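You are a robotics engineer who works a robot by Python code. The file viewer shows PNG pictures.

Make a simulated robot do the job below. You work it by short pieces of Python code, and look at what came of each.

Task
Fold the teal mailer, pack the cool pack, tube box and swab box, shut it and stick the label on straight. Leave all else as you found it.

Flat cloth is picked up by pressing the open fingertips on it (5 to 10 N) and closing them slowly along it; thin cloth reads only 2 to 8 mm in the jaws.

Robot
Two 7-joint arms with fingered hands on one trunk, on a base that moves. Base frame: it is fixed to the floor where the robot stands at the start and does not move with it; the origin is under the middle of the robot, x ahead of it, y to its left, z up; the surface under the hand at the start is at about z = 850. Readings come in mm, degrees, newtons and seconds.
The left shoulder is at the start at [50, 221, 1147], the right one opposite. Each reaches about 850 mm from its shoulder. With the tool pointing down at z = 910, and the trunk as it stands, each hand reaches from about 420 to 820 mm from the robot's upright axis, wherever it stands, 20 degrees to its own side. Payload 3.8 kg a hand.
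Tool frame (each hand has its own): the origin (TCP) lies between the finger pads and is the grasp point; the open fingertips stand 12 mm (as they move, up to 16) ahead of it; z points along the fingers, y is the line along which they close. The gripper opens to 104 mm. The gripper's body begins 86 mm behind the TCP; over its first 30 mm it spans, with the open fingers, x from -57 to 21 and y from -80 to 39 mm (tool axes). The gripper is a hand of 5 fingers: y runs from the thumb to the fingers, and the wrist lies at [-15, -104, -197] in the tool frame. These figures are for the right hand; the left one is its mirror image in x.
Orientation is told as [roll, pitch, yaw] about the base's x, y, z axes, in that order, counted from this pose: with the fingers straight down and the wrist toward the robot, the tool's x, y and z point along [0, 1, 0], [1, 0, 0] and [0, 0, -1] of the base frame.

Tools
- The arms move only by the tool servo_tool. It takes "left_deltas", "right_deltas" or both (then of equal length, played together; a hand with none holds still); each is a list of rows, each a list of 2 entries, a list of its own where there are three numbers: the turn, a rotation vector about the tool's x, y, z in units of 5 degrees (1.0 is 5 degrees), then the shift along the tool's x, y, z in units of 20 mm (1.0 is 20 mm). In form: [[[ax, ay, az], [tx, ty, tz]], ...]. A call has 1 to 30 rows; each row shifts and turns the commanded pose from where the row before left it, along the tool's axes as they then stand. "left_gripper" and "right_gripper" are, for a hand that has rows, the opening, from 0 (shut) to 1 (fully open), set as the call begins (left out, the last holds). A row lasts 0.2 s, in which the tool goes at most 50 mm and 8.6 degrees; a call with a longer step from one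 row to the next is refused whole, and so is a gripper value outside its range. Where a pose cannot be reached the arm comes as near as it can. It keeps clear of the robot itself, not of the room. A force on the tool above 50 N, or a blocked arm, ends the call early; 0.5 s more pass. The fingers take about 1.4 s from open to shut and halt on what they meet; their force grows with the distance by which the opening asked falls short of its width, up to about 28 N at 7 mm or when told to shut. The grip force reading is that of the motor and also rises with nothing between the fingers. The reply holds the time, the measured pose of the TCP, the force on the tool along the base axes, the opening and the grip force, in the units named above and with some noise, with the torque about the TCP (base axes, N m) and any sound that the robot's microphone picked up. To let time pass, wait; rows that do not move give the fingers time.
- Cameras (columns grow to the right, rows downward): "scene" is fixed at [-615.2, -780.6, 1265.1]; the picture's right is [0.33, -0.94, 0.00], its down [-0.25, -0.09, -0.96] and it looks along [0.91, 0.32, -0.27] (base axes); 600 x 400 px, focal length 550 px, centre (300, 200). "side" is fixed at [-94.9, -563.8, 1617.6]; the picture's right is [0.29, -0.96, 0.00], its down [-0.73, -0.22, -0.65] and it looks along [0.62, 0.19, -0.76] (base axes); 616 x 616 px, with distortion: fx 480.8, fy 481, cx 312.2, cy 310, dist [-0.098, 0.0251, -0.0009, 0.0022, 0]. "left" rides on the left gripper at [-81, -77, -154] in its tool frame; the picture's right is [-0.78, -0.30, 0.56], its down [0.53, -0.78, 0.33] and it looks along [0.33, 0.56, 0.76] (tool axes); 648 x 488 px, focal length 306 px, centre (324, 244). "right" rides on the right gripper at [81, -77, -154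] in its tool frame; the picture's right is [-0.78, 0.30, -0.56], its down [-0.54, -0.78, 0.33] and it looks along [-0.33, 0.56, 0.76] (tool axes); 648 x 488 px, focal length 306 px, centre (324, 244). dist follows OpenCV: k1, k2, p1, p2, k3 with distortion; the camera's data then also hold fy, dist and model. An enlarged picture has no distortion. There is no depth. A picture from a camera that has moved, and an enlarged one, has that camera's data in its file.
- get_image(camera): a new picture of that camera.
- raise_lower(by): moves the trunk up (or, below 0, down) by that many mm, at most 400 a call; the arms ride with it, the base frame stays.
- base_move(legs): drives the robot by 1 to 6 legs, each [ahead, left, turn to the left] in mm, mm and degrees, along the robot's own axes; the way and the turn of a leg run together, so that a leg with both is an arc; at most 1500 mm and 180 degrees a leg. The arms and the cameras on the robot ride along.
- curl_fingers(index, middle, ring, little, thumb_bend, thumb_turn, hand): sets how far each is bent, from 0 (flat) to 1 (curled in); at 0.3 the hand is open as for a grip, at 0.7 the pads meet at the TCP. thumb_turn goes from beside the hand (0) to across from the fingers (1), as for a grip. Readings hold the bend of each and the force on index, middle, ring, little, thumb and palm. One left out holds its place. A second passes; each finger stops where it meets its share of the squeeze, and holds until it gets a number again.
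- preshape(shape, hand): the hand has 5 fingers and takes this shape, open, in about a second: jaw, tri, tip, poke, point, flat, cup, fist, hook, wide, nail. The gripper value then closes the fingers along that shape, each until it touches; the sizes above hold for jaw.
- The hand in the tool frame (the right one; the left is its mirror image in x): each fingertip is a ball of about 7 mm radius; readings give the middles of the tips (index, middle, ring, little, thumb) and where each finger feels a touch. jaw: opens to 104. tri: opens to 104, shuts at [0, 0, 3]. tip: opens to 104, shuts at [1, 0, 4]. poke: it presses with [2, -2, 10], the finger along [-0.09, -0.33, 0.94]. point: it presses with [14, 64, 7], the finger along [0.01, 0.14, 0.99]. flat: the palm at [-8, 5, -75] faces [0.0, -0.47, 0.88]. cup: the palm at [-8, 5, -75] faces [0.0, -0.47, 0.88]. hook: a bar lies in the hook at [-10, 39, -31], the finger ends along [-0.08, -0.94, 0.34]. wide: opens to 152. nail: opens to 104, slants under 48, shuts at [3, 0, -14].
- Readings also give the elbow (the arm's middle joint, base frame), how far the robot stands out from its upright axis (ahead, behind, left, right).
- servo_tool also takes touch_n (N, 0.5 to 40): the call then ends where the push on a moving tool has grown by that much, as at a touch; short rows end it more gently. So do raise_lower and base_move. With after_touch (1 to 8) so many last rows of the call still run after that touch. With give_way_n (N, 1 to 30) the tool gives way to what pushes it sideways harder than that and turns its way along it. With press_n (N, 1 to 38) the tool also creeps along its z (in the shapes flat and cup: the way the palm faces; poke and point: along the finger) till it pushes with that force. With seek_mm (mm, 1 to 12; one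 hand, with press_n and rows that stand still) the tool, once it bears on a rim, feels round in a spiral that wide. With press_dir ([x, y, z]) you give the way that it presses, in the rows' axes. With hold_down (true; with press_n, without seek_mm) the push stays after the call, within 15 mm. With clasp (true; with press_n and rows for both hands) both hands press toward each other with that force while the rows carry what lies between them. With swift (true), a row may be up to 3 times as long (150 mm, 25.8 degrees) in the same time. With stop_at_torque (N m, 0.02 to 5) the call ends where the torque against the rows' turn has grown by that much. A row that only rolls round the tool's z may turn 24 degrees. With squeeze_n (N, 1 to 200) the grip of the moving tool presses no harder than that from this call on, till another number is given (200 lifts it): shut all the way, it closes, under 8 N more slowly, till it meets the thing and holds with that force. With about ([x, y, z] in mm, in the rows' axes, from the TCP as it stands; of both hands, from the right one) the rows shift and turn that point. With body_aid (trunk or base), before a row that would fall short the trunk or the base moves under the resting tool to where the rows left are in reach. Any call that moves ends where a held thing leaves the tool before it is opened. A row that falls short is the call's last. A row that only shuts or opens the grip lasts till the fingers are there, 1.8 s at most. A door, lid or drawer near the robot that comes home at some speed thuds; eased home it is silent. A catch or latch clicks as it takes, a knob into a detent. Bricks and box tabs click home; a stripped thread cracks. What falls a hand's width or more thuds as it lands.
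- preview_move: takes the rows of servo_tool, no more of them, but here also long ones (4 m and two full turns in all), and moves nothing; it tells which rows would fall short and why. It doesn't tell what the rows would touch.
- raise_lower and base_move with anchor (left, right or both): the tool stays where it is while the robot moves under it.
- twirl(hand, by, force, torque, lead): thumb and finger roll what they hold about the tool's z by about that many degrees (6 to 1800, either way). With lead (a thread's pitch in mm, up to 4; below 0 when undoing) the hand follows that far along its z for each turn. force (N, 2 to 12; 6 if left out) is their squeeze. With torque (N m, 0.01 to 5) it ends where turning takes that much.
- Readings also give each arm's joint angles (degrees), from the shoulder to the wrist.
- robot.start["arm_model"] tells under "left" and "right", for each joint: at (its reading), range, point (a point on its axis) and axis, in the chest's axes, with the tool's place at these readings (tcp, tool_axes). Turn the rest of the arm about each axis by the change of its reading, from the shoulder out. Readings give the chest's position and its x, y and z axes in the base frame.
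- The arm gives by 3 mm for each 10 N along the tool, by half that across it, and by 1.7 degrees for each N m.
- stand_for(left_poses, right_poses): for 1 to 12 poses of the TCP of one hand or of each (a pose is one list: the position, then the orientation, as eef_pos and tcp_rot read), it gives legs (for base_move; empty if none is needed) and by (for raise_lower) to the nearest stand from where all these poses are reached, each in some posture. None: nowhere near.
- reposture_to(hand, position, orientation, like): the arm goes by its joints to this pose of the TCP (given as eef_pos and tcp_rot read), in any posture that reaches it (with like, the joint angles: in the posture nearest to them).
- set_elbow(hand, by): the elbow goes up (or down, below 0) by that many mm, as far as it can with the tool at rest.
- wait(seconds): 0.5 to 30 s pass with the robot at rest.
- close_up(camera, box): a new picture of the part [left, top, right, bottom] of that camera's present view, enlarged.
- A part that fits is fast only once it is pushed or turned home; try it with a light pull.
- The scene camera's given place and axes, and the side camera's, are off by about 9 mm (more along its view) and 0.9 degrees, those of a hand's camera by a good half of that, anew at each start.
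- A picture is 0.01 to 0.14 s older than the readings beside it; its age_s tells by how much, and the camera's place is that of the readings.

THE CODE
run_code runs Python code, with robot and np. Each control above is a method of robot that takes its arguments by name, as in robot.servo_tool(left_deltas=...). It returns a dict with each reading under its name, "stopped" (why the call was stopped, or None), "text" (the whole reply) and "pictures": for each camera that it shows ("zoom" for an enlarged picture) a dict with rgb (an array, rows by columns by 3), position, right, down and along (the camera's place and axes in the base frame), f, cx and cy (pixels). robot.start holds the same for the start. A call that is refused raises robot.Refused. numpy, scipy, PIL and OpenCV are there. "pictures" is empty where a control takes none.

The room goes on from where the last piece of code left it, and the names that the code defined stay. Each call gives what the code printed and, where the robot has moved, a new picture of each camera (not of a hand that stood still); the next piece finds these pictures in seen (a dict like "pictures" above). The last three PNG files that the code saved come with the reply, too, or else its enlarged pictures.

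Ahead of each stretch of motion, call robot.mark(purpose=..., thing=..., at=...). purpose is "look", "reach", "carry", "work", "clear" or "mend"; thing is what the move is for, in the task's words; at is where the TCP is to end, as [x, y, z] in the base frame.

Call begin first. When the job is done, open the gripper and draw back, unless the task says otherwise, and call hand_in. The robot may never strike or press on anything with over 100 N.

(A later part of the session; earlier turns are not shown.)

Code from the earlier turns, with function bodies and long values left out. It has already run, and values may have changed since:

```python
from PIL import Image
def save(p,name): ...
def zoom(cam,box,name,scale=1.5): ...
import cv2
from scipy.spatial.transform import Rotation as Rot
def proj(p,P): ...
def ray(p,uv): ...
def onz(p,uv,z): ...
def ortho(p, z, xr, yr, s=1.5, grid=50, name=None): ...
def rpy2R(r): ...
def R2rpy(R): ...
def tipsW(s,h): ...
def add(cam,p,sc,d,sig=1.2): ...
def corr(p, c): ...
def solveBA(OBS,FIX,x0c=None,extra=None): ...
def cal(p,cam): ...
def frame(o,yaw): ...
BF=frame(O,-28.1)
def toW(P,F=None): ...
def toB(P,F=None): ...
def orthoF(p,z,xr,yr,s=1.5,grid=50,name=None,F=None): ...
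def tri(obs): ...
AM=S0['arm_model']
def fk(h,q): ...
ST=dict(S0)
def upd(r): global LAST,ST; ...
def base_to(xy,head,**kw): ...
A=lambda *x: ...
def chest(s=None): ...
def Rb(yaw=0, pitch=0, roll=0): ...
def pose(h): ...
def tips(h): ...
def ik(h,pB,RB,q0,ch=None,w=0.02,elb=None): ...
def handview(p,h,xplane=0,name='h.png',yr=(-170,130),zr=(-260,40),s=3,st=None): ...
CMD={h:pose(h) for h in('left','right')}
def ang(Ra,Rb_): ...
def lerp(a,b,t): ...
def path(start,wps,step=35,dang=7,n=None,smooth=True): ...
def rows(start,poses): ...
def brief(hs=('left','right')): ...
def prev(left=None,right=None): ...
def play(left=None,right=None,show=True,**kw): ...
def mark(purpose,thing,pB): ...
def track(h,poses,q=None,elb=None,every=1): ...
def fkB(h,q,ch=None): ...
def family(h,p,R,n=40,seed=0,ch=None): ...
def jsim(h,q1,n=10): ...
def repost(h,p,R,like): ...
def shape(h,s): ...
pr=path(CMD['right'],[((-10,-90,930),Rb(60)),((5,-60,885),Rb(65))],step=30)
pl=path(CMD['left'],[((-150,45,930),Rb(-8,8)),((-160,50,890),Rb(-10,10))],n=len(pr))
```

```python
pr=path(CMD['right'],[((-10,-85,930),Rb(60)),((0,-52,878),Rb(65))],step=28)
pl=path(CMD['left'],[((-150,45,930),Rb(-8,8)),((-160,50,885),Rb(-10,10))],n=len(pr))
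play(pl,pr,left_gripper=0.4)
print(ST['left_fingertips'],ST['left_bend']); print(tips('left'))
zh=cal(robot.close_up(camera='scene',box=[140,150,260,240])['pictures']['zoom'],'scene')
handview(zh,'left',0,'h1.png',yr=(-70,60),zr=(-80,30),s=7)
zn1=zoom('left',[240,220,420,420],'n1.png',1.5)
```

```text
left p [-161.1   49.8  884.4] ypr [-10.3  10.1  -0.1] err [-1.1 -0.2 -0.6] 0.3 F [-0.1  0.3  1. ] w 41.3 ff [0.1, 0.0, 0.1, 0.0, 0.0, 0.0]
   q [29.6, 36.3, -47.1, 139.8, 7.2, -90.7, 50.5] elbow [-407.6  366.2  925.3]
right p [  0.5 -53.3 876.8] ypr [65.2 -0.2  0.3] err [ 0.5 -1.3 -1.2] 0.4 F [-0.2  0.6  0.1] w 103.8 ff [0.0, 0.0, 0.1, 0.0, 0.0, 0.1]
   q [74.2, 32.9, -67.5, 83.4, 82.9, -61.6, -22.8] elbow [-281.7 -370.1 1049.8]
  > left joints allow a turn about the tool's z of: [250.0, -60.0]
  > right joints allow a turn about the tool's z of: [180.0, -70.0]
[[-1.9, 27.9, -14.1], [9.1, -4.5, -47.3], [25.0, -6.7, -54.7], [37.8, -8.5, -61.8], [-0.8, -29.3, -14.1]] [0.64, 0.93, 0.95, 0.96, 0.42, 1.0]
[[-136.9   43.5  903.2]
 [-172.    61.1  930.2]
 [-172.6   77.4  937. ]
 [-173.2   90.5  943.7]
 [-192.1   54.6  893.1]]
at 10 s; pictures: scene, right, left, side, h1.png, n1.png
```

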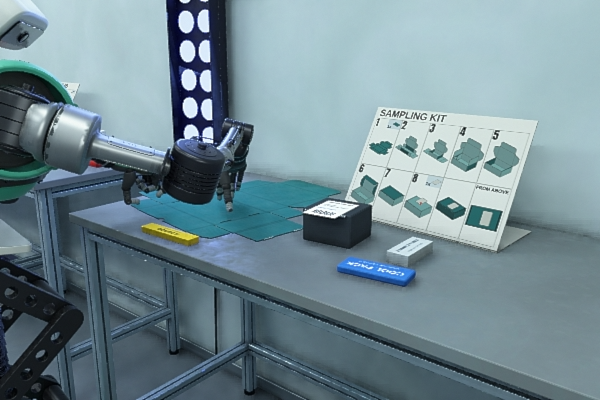

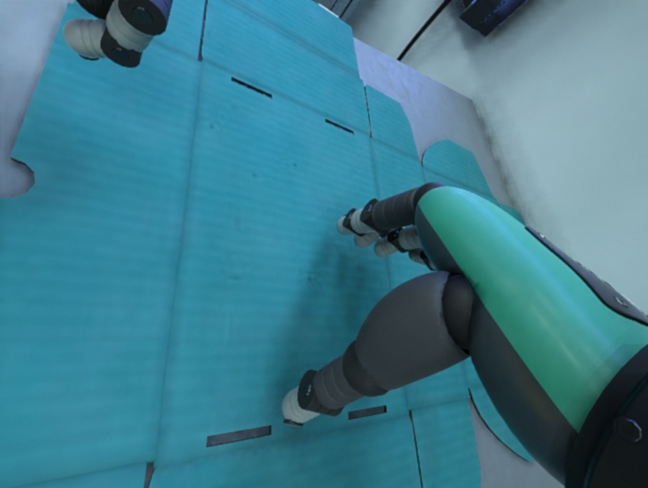

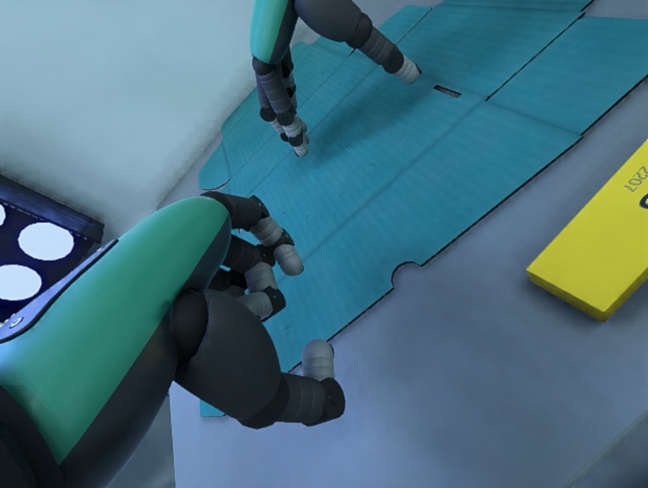

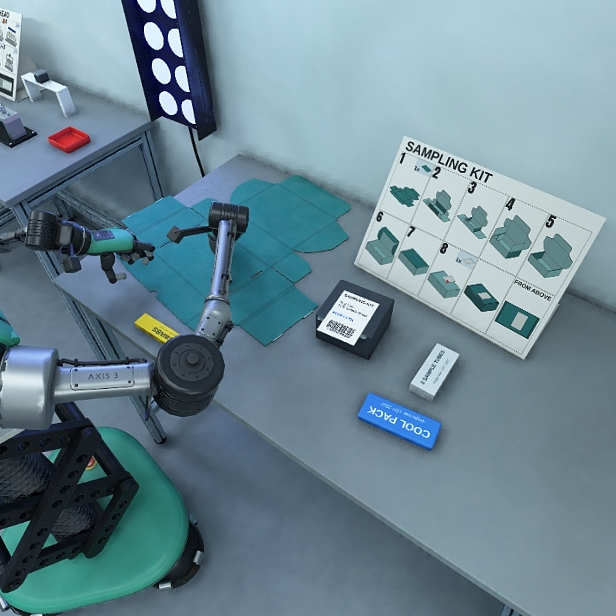

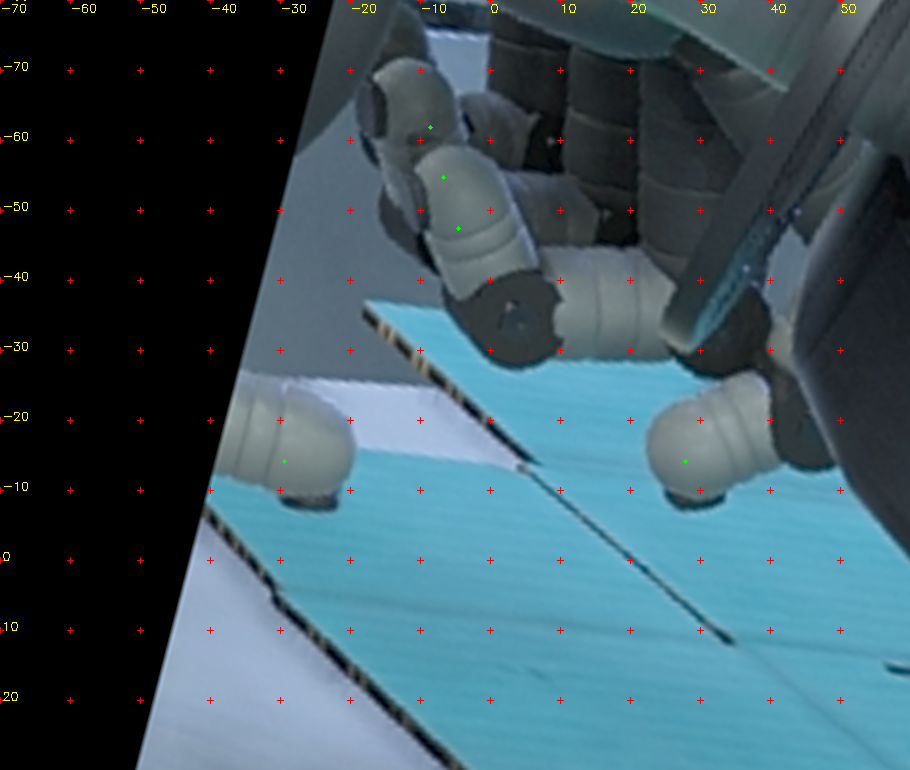

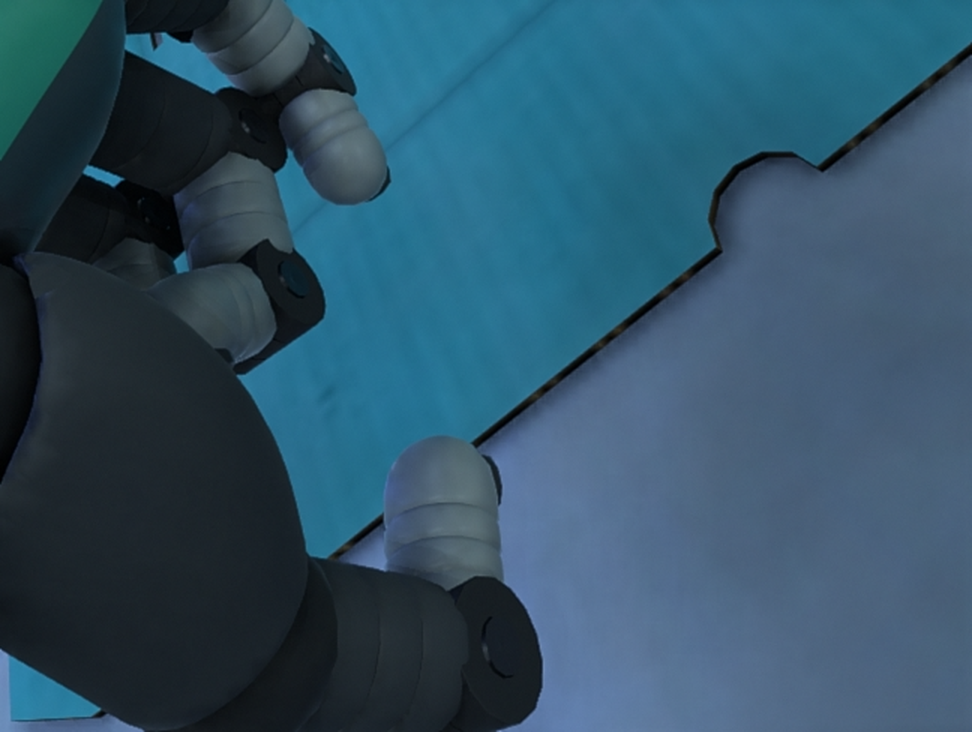

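```python
def still(h,n): return [CMD[h]]*n
def curl(h,**k):
    r=upd(robot.curl_fingers(hand=h,**k)); print(h,'tips',ST[h+'_fingertips'],ST[h+'_bend']); return r
def tcp_for(h,tipB,R,i=4,tt=None):
    t=np.array(ST[h+'_fingertips'][i] if tt is None else tt); return (np.array(tipB,float)-R@t,R)
mark('work','teal mailer',(0,-52,865))
play(right=path(CMD['right'],[((0,-52,867),Rb(65))],n=2)+[(A(0,-52,867),Rb(65))]*6,press_n=14,hold_down=True)
print(tips('right'))
mark('reach','teal mailer front wall',(-142,48,850))
curl('left',index=0.2)
Rl=Rb(-6,4)
play(left=path(CMD['left'],[tcp_for('left',(-172,50,866),Rl)],step=15))
play(left=still('left',5),press_n=3)
print(tips('left'))
zn1=zoom('left',[270,310,390,410],'n1.png',1.5)
```

```text
right p [  0.7 -54.6 863.3] ypr [65.2  1.8 -0.3] err [0. 0. 0.] 0.0 F [-2.6 -5.  14.9] w 97.7 ff [0.1, 13.9, 0.0, 0.0, 0.7, 0.0]
   q [71.7, 33.1, -67.2, 83.1, 82.2, -58.4, -24.5] elbow [-284.4 -369.9 1045.2]
  > left_mean force: [-0.06, 0.04, 0.11]
  > right_mean force: [-2.9, -1.71, 14.63]
  > right_touch: [-, [-9.3, 61.3, 11.8], -, -, [0.4, -59.5, 8.0]]
  > right joints allow a turn about the tool's z of: [170.0, -60.0]
[[  19.8    1.   862.2]
 [  34.3   -5.9  860.8]
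 [  50.6  -12.8  865.6]
 [  62.9  -20.8  885.1]
 [ -24.2 -108.4  860.5]]
left tips [[-6.0, 47.6, 0.6], [9.1, -4.5, -47.3], [25.0, -6.7, -54.7], [37.8, -8.5, -61.8], [-0.8, -29.3, -14.1]] [0.41, 0.93, 0.95, 0.96, 0.42, 1.0]
left p [-142.    47.1  855.1] ypr [-5.9  4.1  0.1] err [-0.1 -0.5  1.1] 0.2 F [-0.8 -0.6 -0.2] w 81.3 ff [0.4, 0.1, 0.1, 0.0, 0.0, 0.0]
   q [31.3, 31.3, -47.6, 130.8, 8.6, -92.8, 51.0] elbow [-397.6  344.1  915.6]
  > right_touch: [-, [-8.9, 63.0, 11.2], -, -, [3.3, -62.2, 7.9]]
  > left joints allow a turn about the tool's z of: [240.0, -60.0]
left p [-141.8   45.6  847.8] ypr [-6.   4.2  0.2] err [0. 0. 0.] 0.0 F [-0.6 -0.2 -0.1] w 90.5 ff [0.6, 0.0, 0.0, 0.0, 0.0, 0.0]
   q [30.7, 31.5, -48.0, 130.3, 7.7, -91.7, 51.2] elbow [-400.3  345.5  912.9]
  > left_mean force: [-0.05, 0.02, 0.65]
  > left_touch: [[-7.5, 75.5, -0.7], -, -, -, -]
  > right_mean force: [-2.83, -1.8, 13.49]
  > right_touch: [-, [-8.9, 62.0, 11.4], -, -, [3.7, -61.8, 8.7]]
  > left joints allow a turn about the tool's z of: [240.0, -60.0]
[[ -67.5   30.3  859. ]
 [-148.8   55.3  894.7]
 [-149.8   71.4  901.9]
 [-150.8   84.4  908.9]
 [-172.    47.9  859.7]]
at 17 s; pictures: scene, right, left, side, n1.png
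```

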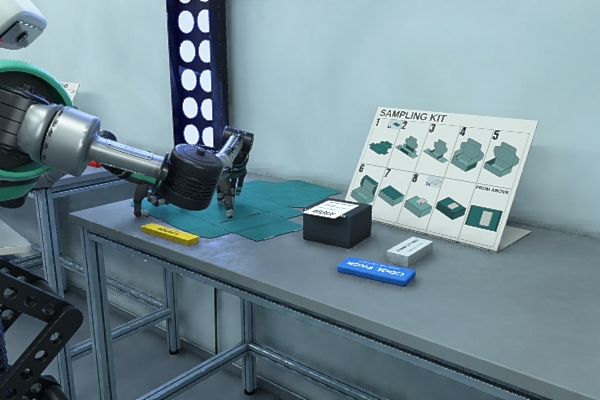

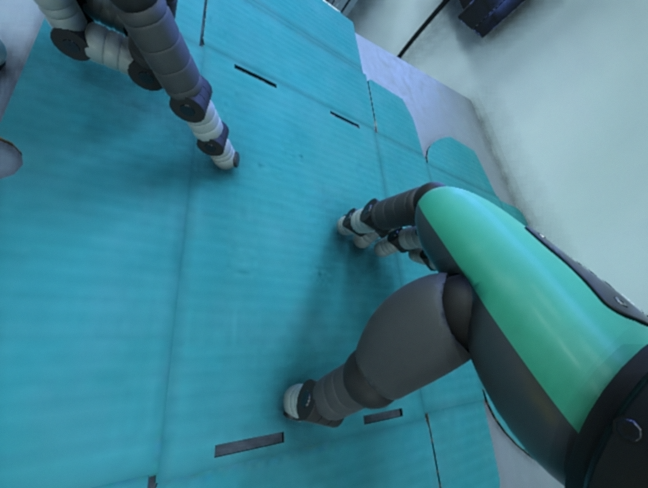

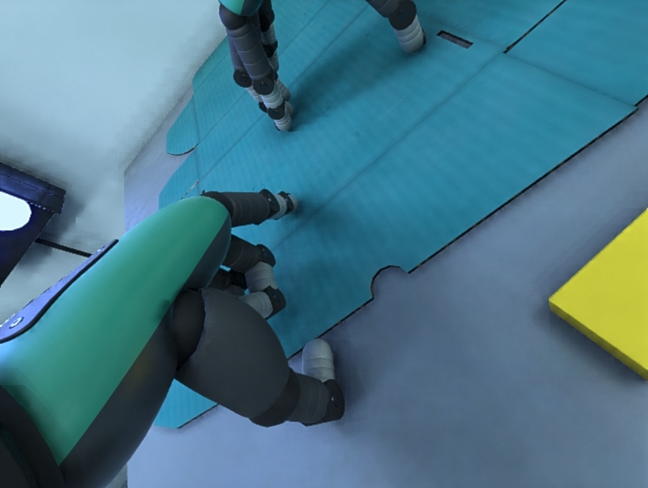

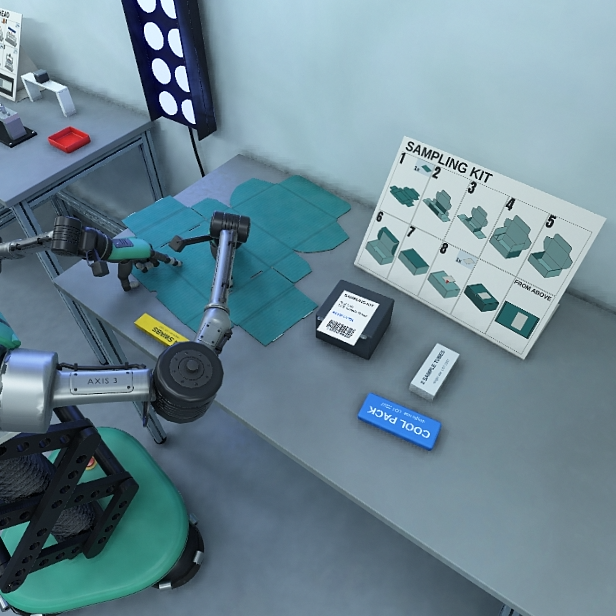

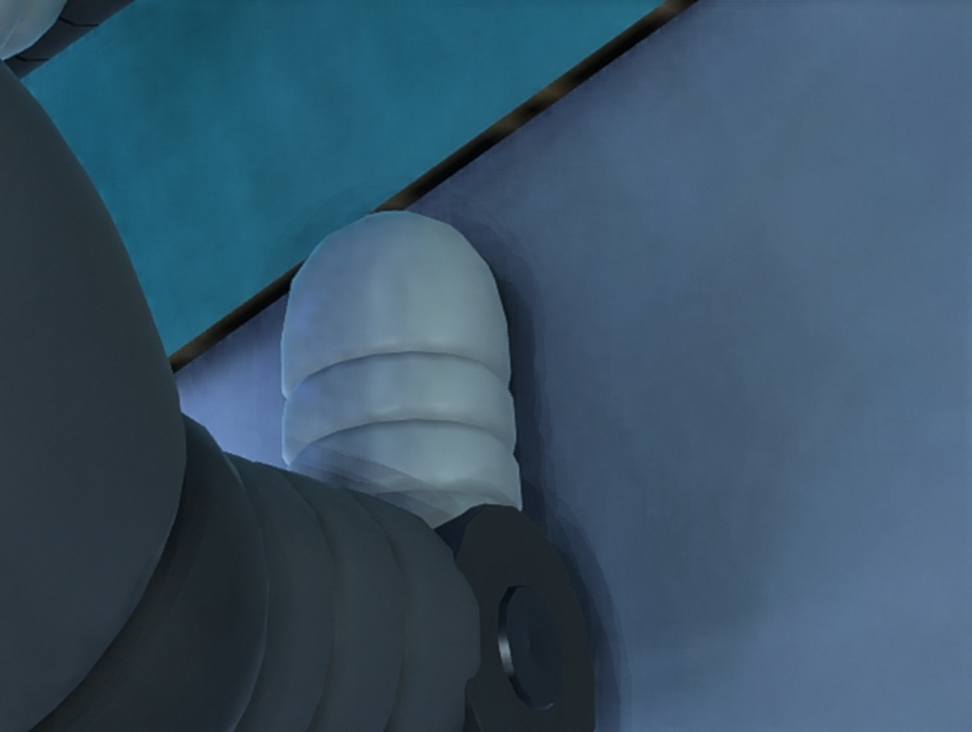

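```python
curl('left',index=0.0)
mark('work','teal mailer front wall',(-134,47,847))
p,R=CMD['left']; R=Rb(-2,4)
t0=tips('left')[4]
w=[tcp_for('left',(-171,49,t0[2]),R),tcp_for('left',(-170,49,t0[2]),R),tcp_for('left',(-169,49,t0[2]),R),tcp_for('left',(-168,49,t0[2]),R)]
play(left=w+[w[-1]]*3,press_n=3)
print(tips('left')[4],ST['left_fingertips'][4])
```

```text
left tips [[-10.9, 95.4, -25.3], [9.1, -4.5, -47.3], [25.0, -6.7, -54.7], [37.8, -8.5, -61.8], [-0.8, -29.3, -14.1]] [0.0, 0.93, 0.95, 0.96, 0.42, 1.0]
left p [-138.1   48.5  845.2] ypr [-2.1  3.9 -0.2] err [0. 0. 0.] 0.0 F [-0.9  0.1  3.4] w 110.3 ff [0.1, 0.1, 0.0, 0.0, 3.3, 0.1]
   q [30.6, 30.2, -47.9, 129.1, 5.8, -93.5, 53.6] elbow [-401.3  337.4  912.6]
  > left_mean force: [-1.08, 0.83, 3.34]
  > left_touch: [-, -, -, -, [-3.5, -31.0, -6.8]]
  > right_mean force: [-1.86, -1.78, 13.8]
  > right_touch: [-, [-9.2, 62.5, 11.7], -, -, [2.5, -62.4, 7.5]]
  > left joints allow a turn about the tool's z of: [240.0, -50.0]
[-168.3   48.9  857.3] [-0.8, -29.3, -14.1]
at 22 s; pictures: scene, left, side
```

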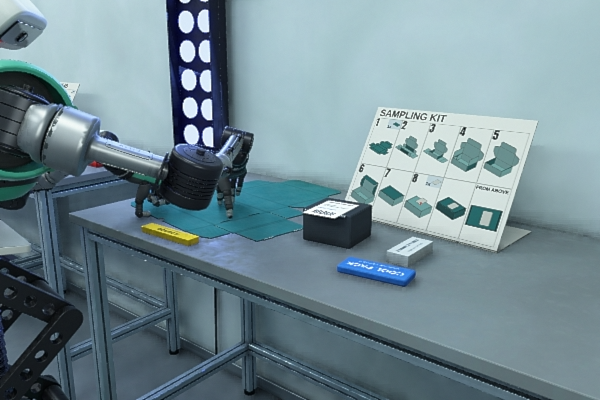

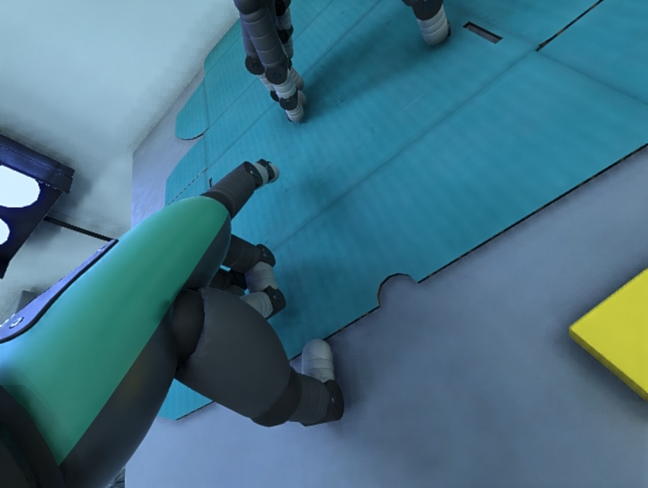

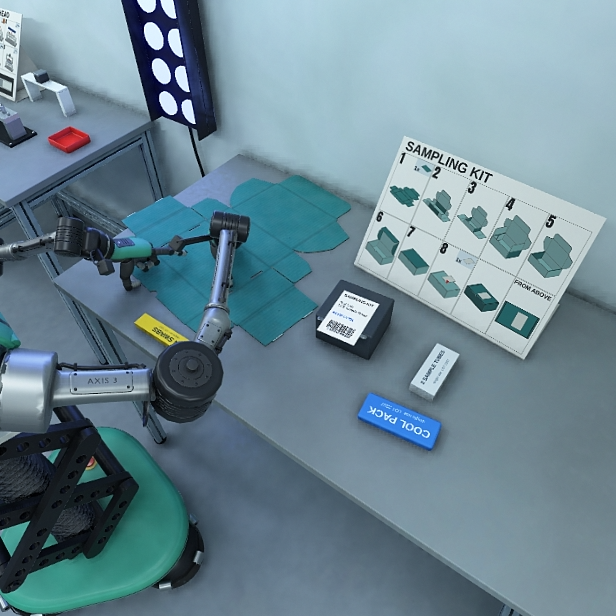

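```python
def mf(h): return np.array(ST.get(h+'_mean force',ST[h+'_ft_force']))@BF[:3,:3]
t0=tips('left')[4]; R=Rb(-2,4)
w=[tcp_for('left',t0+[k,0,0],R) for k in (1,2,3,4,5)]
play(left=w+[w[-1]]*3,press_n=3)
print(tips('left')[4],ST['left_fingertips'][4],mf('left'),mf('right'))
zn1=zoom('left',[270,310,390,410],'n1.png',1.5)
zn2=zoom('scene',[110,185,190,240],'n2.png',2)
```

```text
left p [-134.6   48.2  846. ] ypr [-2.1  3.9 -0.2] err [0. 0. 0.] 0.0 F [-4.7 -0.3  2.4] w 111.6 ff [0.1, 0.0, 0.1, 0.0, 6.3, 0.0]
   q [31.0, 29.8, -47.7, 128.4, 6.2, -93.4, 53.2] elbow [-397.4  333.6  911.9]
  > left_mean force: [-4.65, 2.39, 2.48]
  > left_touch: [-, -, -, -, [0.9, -26.3, -7.5]]
  > right_mean force: [0.32, -1.41, 13.06]
  > right_touch: [-, [-8.4, 62.0, 11.9], -, -, [3.5, -62.3, 8.1]]
  > left joints allow a turn about the tool's z of: [240.0, -50.0]
[-165.2   47.6  857.6] [-1.8, -29.7, -13.6] [-5.2 -0.1  2.5] [ 0.9 -1.1 13.1]
at 27 s; pictures: scene, left, side, n1.png, n2.png
```

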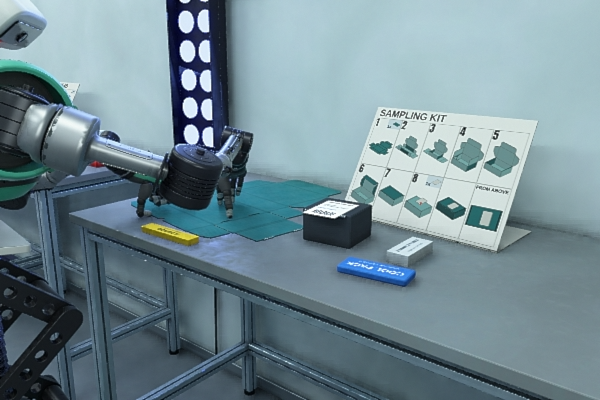

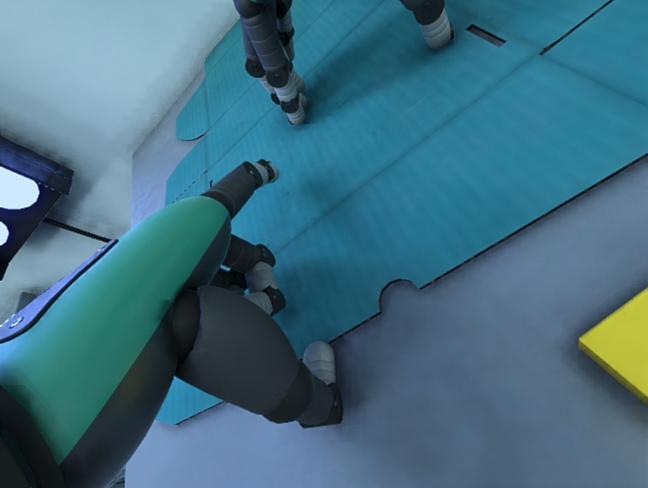

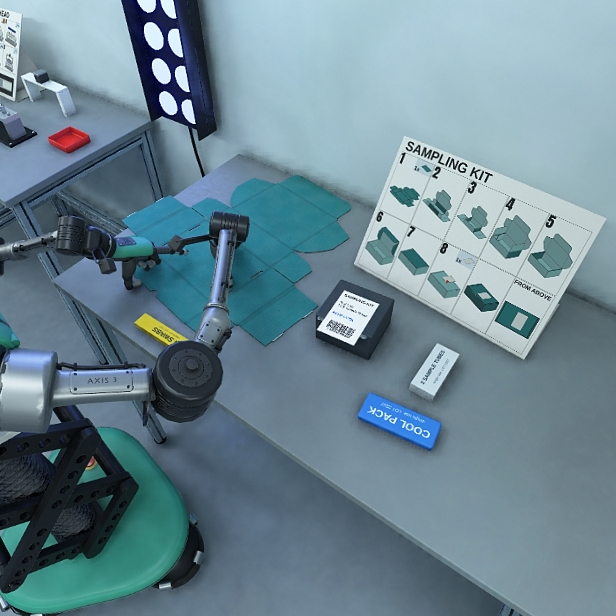

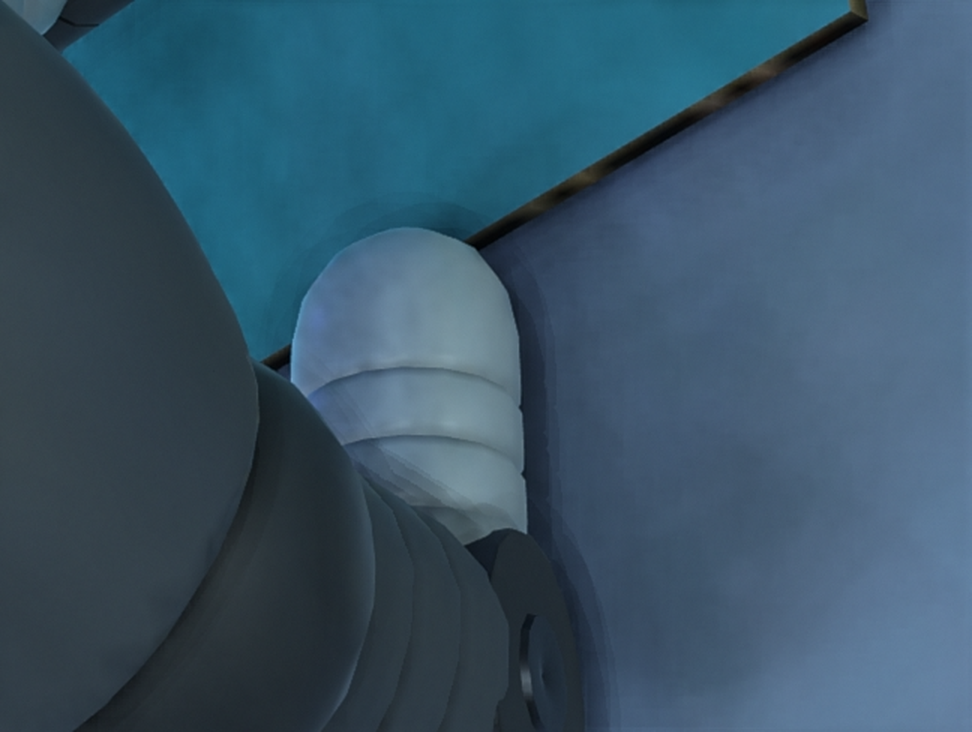

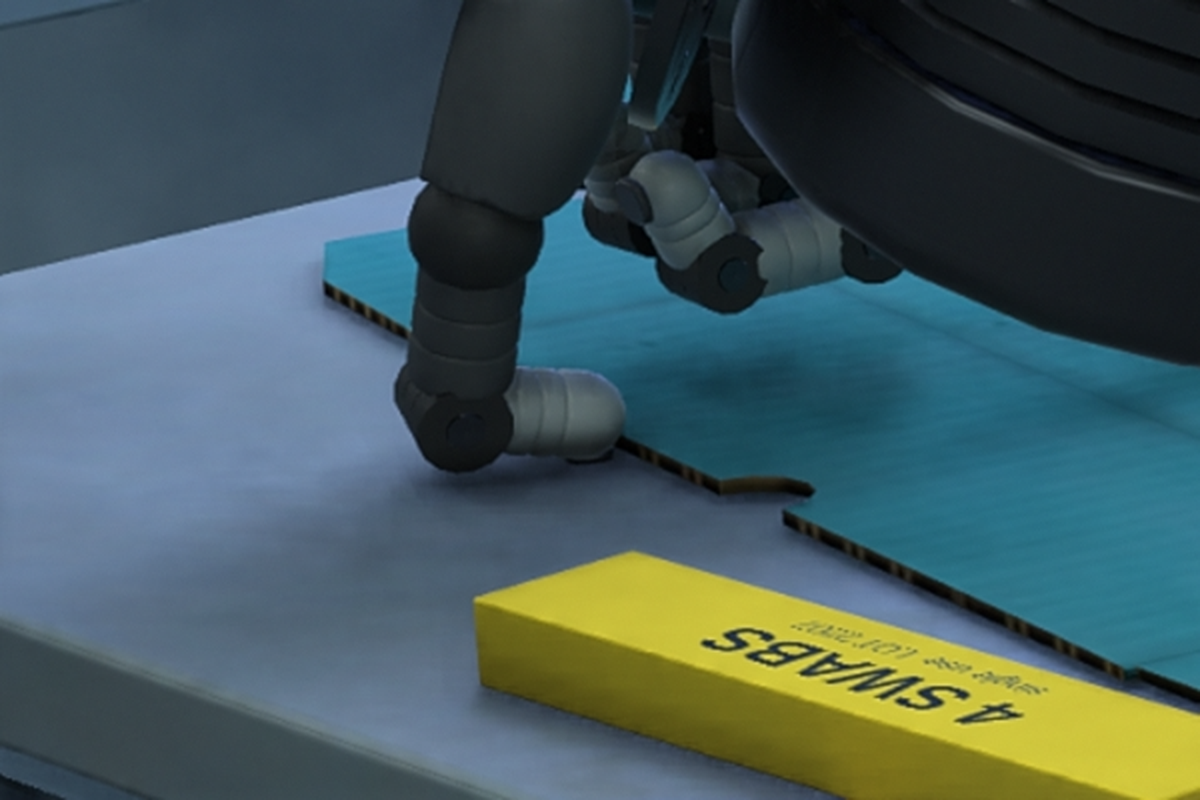

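```python
ZT=850.; ZH=852.
t0=tips('left')[4]; R=Rb(-2,4)
def arcF(t0,th):
    # thumb centre that keeps its offset from the front wall's edge, wall raised by th
    return t0+A(77*(1-np.cos(np.radians(th))),0,77*np.sin(np.radians(th)))
w=[tcp_for('left',arcF(t0,th),R) for th in (1.5,3.5,6,9,12,16,20)]
mark('work','teal mailer front wall',w[-1][0])
play(left=w+[w[-1]]*2,press_n=6,press_dir=(R.T@A(1,0,-0.1)).tolist())
print(tips('left')[4],ST['left_fingertips'][4],mf('left'),mf('right'))
zn2=zoom('scene',[110,175,210,245],'n2.png',2)
```

```text
left p [-121.3   48.9  871.1] ypr [-1.8  4.2  0.3] err [0. 0. 0.] 0.0 F [ 0.8 -0.6 -0.4] w 110.7 ff [0.0, 0.1, 0.0, 0.0, 0.0, 0.0]
   q [34.4, 27.8, -45.9, 127.9, 8.0, -96.8, 51.5] elbow [-382.   330.1  917.9]
  > left_mean force: [0.18, 0.02, 0.07]
  > right_mean force: [0.45, -0.72, 13.9]
  > right_touch: [-, [-7.9, 62.1, 10.7], -, -, [3.7, -62.4, 8.3]]
  > left joints allow a turn about the tool's z of: [240.0, -30.0]
[-151.4   49.3  884.3] [-0.4, -29.1, -15.4] [0.1 0.1 0.1] [ 0.7 -0.4 13.9]
at 30 s; pictures: scene, left, side, n2.png
```

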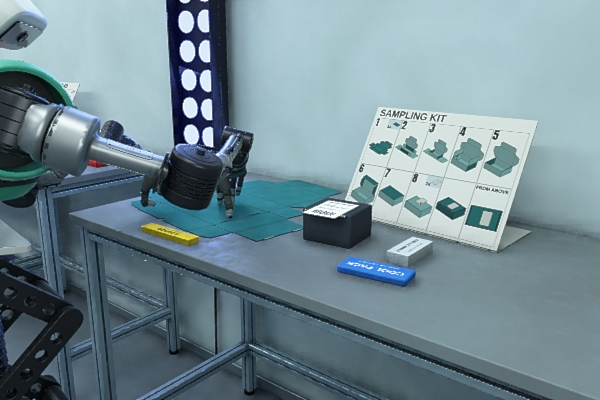

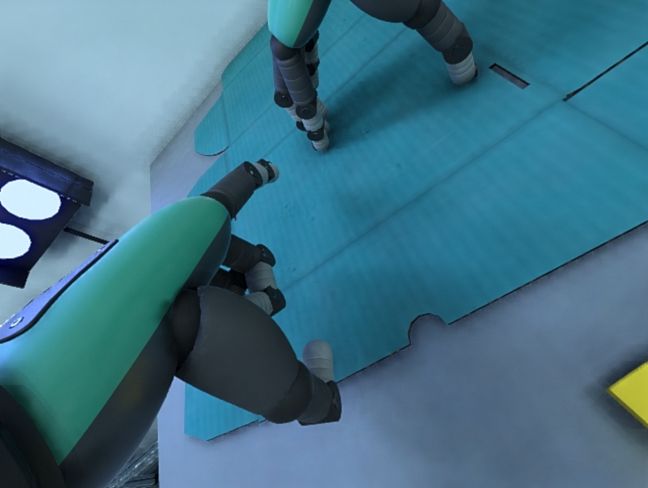

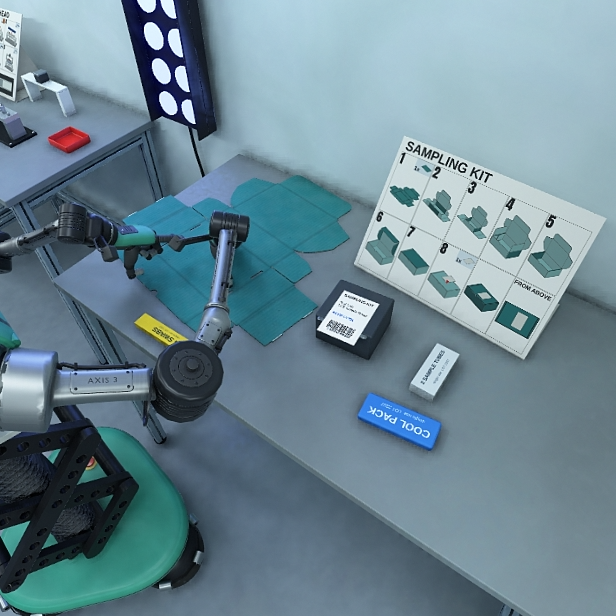

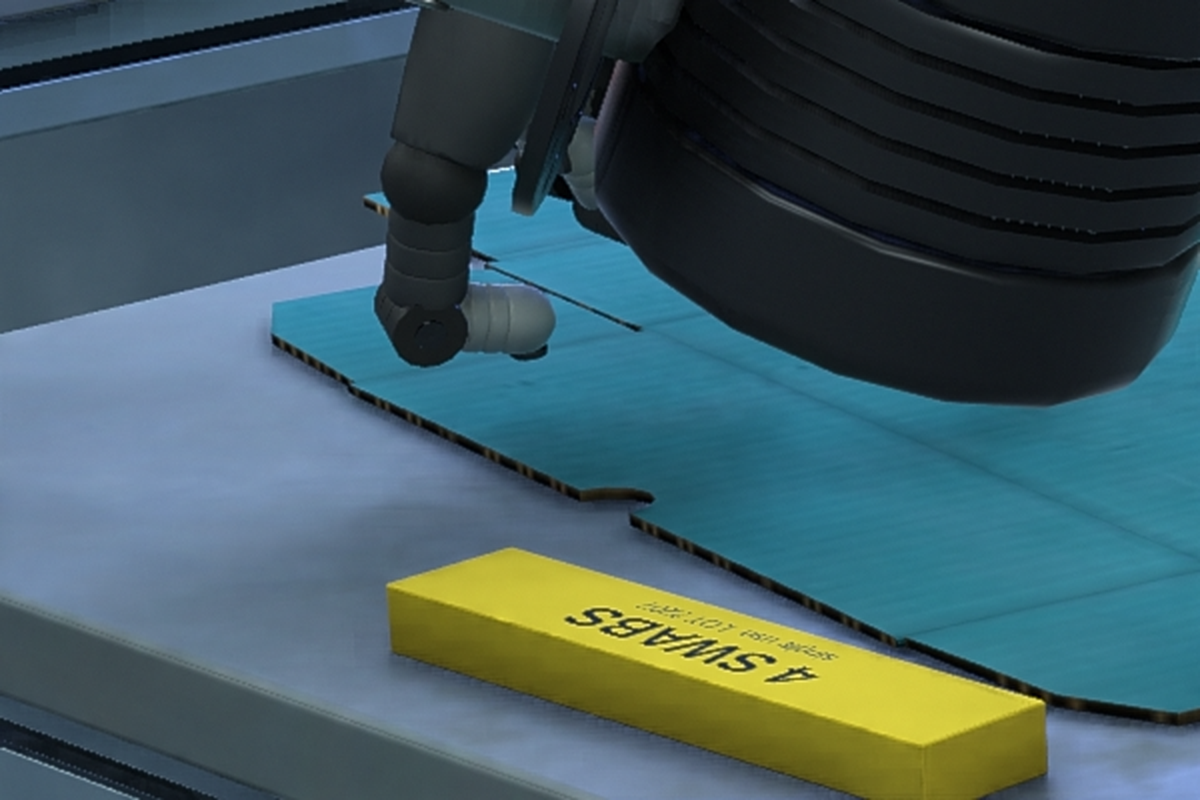

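```python
def snap(cam,box=None):
    if box is None: return cal(robot.get_image(camera=cam)['pictures'][cam],cam)
    return cal(robot.close_up(camera=cam,box=[int(b) for b in box])['pictures']['zoom'],cam)
def mirror(P): return [(x,-y) for x,y in P]
# panels: name, parent, hinge point, hinge axis (fold positive = up/in), outline
PAN={}
PAN['base']=(None,None,None,[(-82,-126.5),(82,-126.5),(82,126.5),(-82,126.5)])
PAN['F']=('base',(-82,0),(0,1,0),[(-82,-123.5),(-159,-123.5),(-159,-11),(-148,0),(-159,11),(-159,123.5),(-82,123.5)])
PAN['B']=('base',(82,0),(0,-1,0),[(82,-123.5),(158,-123.5),(158,123.5),(82,123.5)])
PAN['lid']=('B',(158,0),(0,-1,0),[(158,-115),(319,-115),(319,115),(158,115)])
PAN['tuck']=('lid',(319,0),(0,-1,0),[(319,-111),(372,-111),(385,-105),(390,-92),(390,92),(385,105),(372,111),(319,111)])
for s,n in((1,'L'),(-1,'R')):
    m=(lambda P:P) if s>0 else mirror; ax=(s,0,0)
    PAN['eF'+n]=('F',(0,s*123.5),ax,m([(-85,123.5),(-85,197),(-89,201),(-141,201),(-153,177),(-157,123.5)]))
    PAN['eB'+n]=('B',(0,s*123.5),ax,m([(85,123.5),(85,197),(89,201),(141,201),(153,177),(157,123.5)]))
    PAN['o'+n]=('base',(0,s*126.5),ax,m([(-83.5,126.5),(-83.5,204.5),(83.5,204.5),(83.5,126.5)]))
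    PAN['b'+n]=('o'+n,(0,s*204.5),ax,m([(-79,204.5),(-79,211),(79,211),(79,204.5)]))
    PAN['i'+n]=('b'+n,(0,s*211),ax,m([(-79,211),(-77,286),(77,286),(79,211)]))
    PAN['d'+n]=('lid',(0,s*115),ax,m([(161,115),(163,130),(175,146),(200,166),(229,183),(289,183),(312,115)]))
ANG={k:0. for k in PAN}; BOX=np.eye(4)   # BOX: pose of the mailer in the blank frame
def panT(n,ANG_=None):
    a=ANG_ or ANG; par,hp,ax,_=PAN[n]
    if par is None: return BOX.copy()
    T=np.eye(4); R=Rot.from_rotvec(np.radians(a[n])*np.array(ax,float)).as_matrix(); h=A(hp[0],hp[1],851.7)
    T[:3,:3]=R; T[:3,3]=h-R@h; return panT(par,a)@T
def panP(n,xy,z=853.2,ANG_=None):
    xy=np.atleast_2d(np.array(xy,float)); T=panT(n,ANG_); return np.c_[xy,np.full(len(xy),z)]@T[:3,:3].T+T[:3,3]
def overlay(p,name,sc=1.6,gam=0.8,extra=None):
    im=cv2.resize((255*(p['rgb']/255.)**gam).astype(np.uint8),None,fx=sc,fy=sc,interpolation=cv2.INTER_CUBIC)
    polys=[panP(n,PAN[n][3]) for n in PAN]
    for sx in(1,-1):
        for sy in(1,-1): polys.append(panP('base',[(sx*26.6,sy*117.4),(sx*60,sy*117.4),(sx*60,sy*122),(sx*26.6,sy*122)]))
    for P in polys+(extra or []):
        uv=proj(p,toW(P))
        for a,b in zip(uv,np.roll(uv,-1,0)):
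            if max(abs(a).max(),abs(b).max())<5000: cv2.line(im,tuple(np.int32(a*sc*8)),tuple(np.int32(b*sc*8)),(255,60,60),1,cv2.LINE_AA,3)
    Image.fromarray(im).save(name)
overlay(snap('side',[110,160,370,370]),'v1.png',1.8)
overlay(snap('left'),'v2.png',1.8)
overlay(snap('right'),'v3.png',1.8)
```

```text
at 34 s; pictures: v1.png, v2.png, v3.png
```

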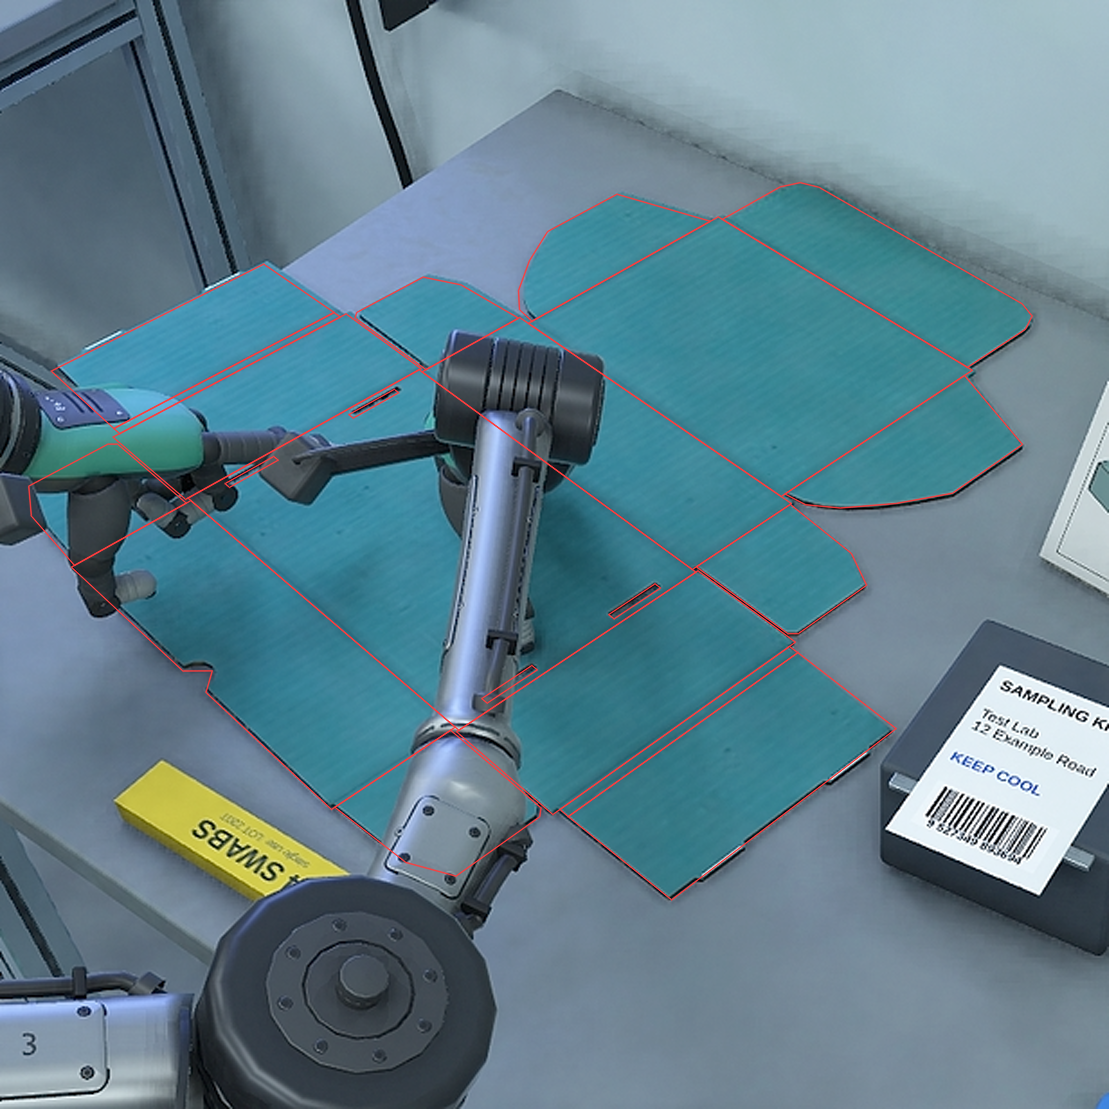

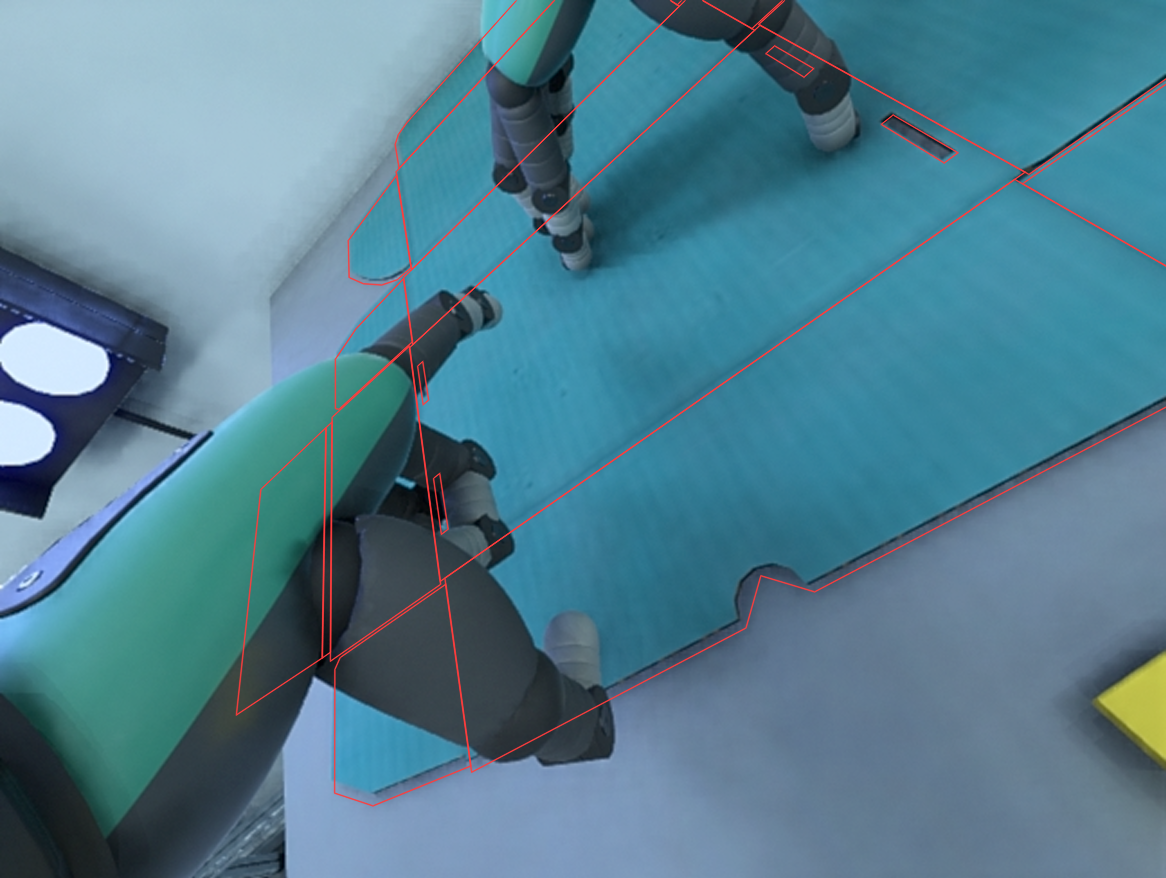

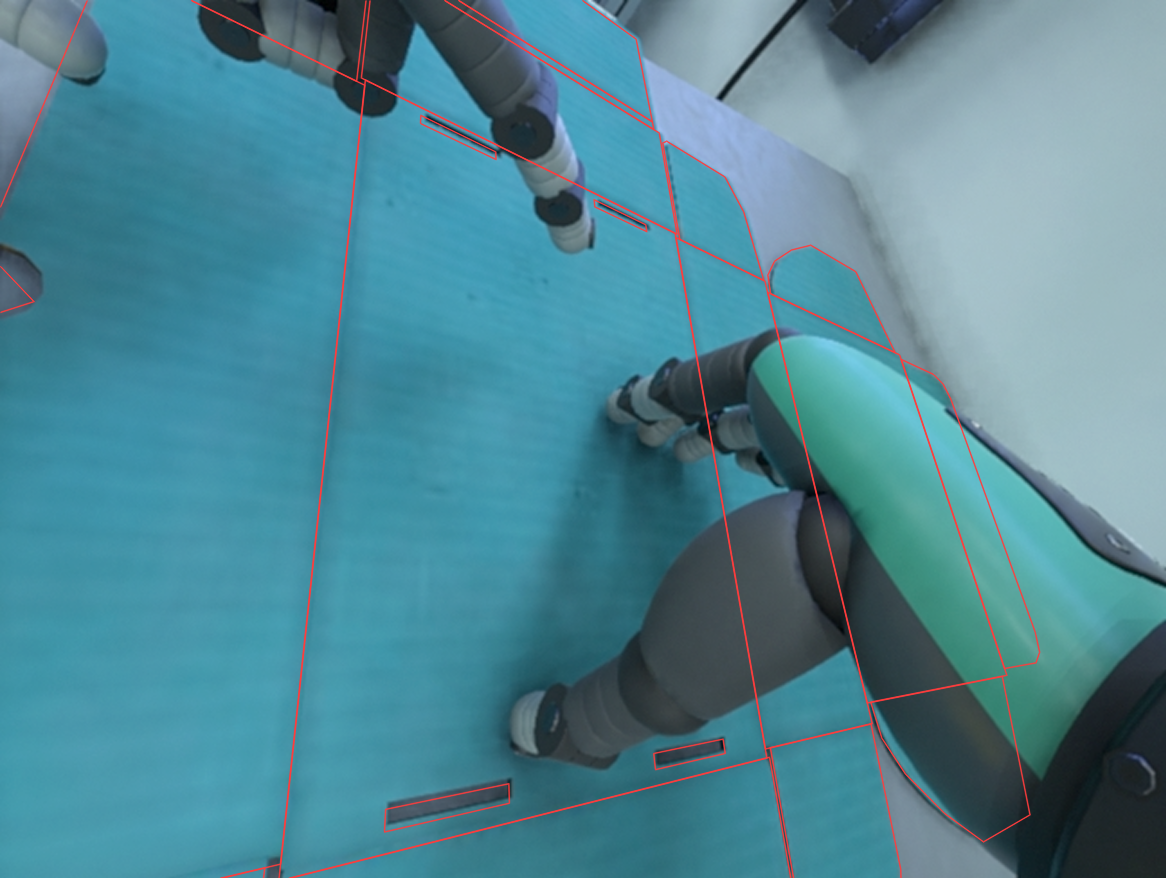

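```python
mark('mend','teal mailer front wall',(-108,25,855))
curl('left',index=0.93,thumb_bend=0.3)
R=Rb(0,-4)
play(left=path(CMD['left'],[tcp_for('left',(-170,30,866),R),tcp_for('left',(-166,28,859.5),R)],step=8))
play(left=still('left',7),press_n=10,press_dir=(R.T@A(0.75,0,-0.66)).tolist())
print(tips('left')[4],ST['left_fingertips'][4],mf('left'),mf('right'))
zn2=zoom('scene',[110,185,190,240],'n2.png',2)
```

```text
left tips [[-7.9, 18.1, 1.5], [9.1, -4.5, -47.3], [25.0, -6.7, -54.7], [37.8, -8.5, -61.8], [16.6, -57.5, 0.3]] [0.64, 0.93, 0.95, 0.96, 0.34, 1.0]
left p [-109.4   12.1  855.9] ypr [-0.  -3.8 -0.2] err [-0.7  0.7  0.1] 0.3 F [-0.3 -0.1  0.3] w 41.9 ff [0.1, 0.1, 0.0, 0.0, 0.1, 0.0]
   q [39.3, 17.8, -47.2, 116.2, 10.8, -101.6, 51.3] elbow [-355.2  278.2  915.9]
  > right_touch: [-, [-8.1, 61.6, 11.3], -, -, [4.8, -63.8, 8.4]]
  > left joints allow a turn about the tool's z of: [210.0, -20.0]
left p [-103.2   11.1  853.3] ypr [ 0.4 -4.5  0.1] err [0. 0. 0.] 0.0 F [-5.3 -2.5 10.2] w 49.3 ff [0.0, 0.1, 0.0, 0.0, 10.1, 0.0]
   q [40.0, 17.0, -47.0, 113.8, 11.1, -101.1, 50.9] elbow [-350.7  278.1  913.4]
  > left_mean force: [-3.47, 0.59, 3.57]
  > left_touch: [-, -, -, -, [24.5, -50.1, 4.2]]
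  > right_mean force: [1.97, -0.54, 13.11]
  > right_touch: [-, [-8.0, 61.9, 11.4], -, -, [4.2, -61.9, 8.3]]
  > left joints allow a turn about the tool's z of: [210.0, -40.0]
[-154.5   34.9  858.7] [24.2, -51.4, -1.3] [-3.3 -1.1  3.6] [ 2.   0.5 13.1]
at 40 s; pictures: scene, left, side, n2.png
```

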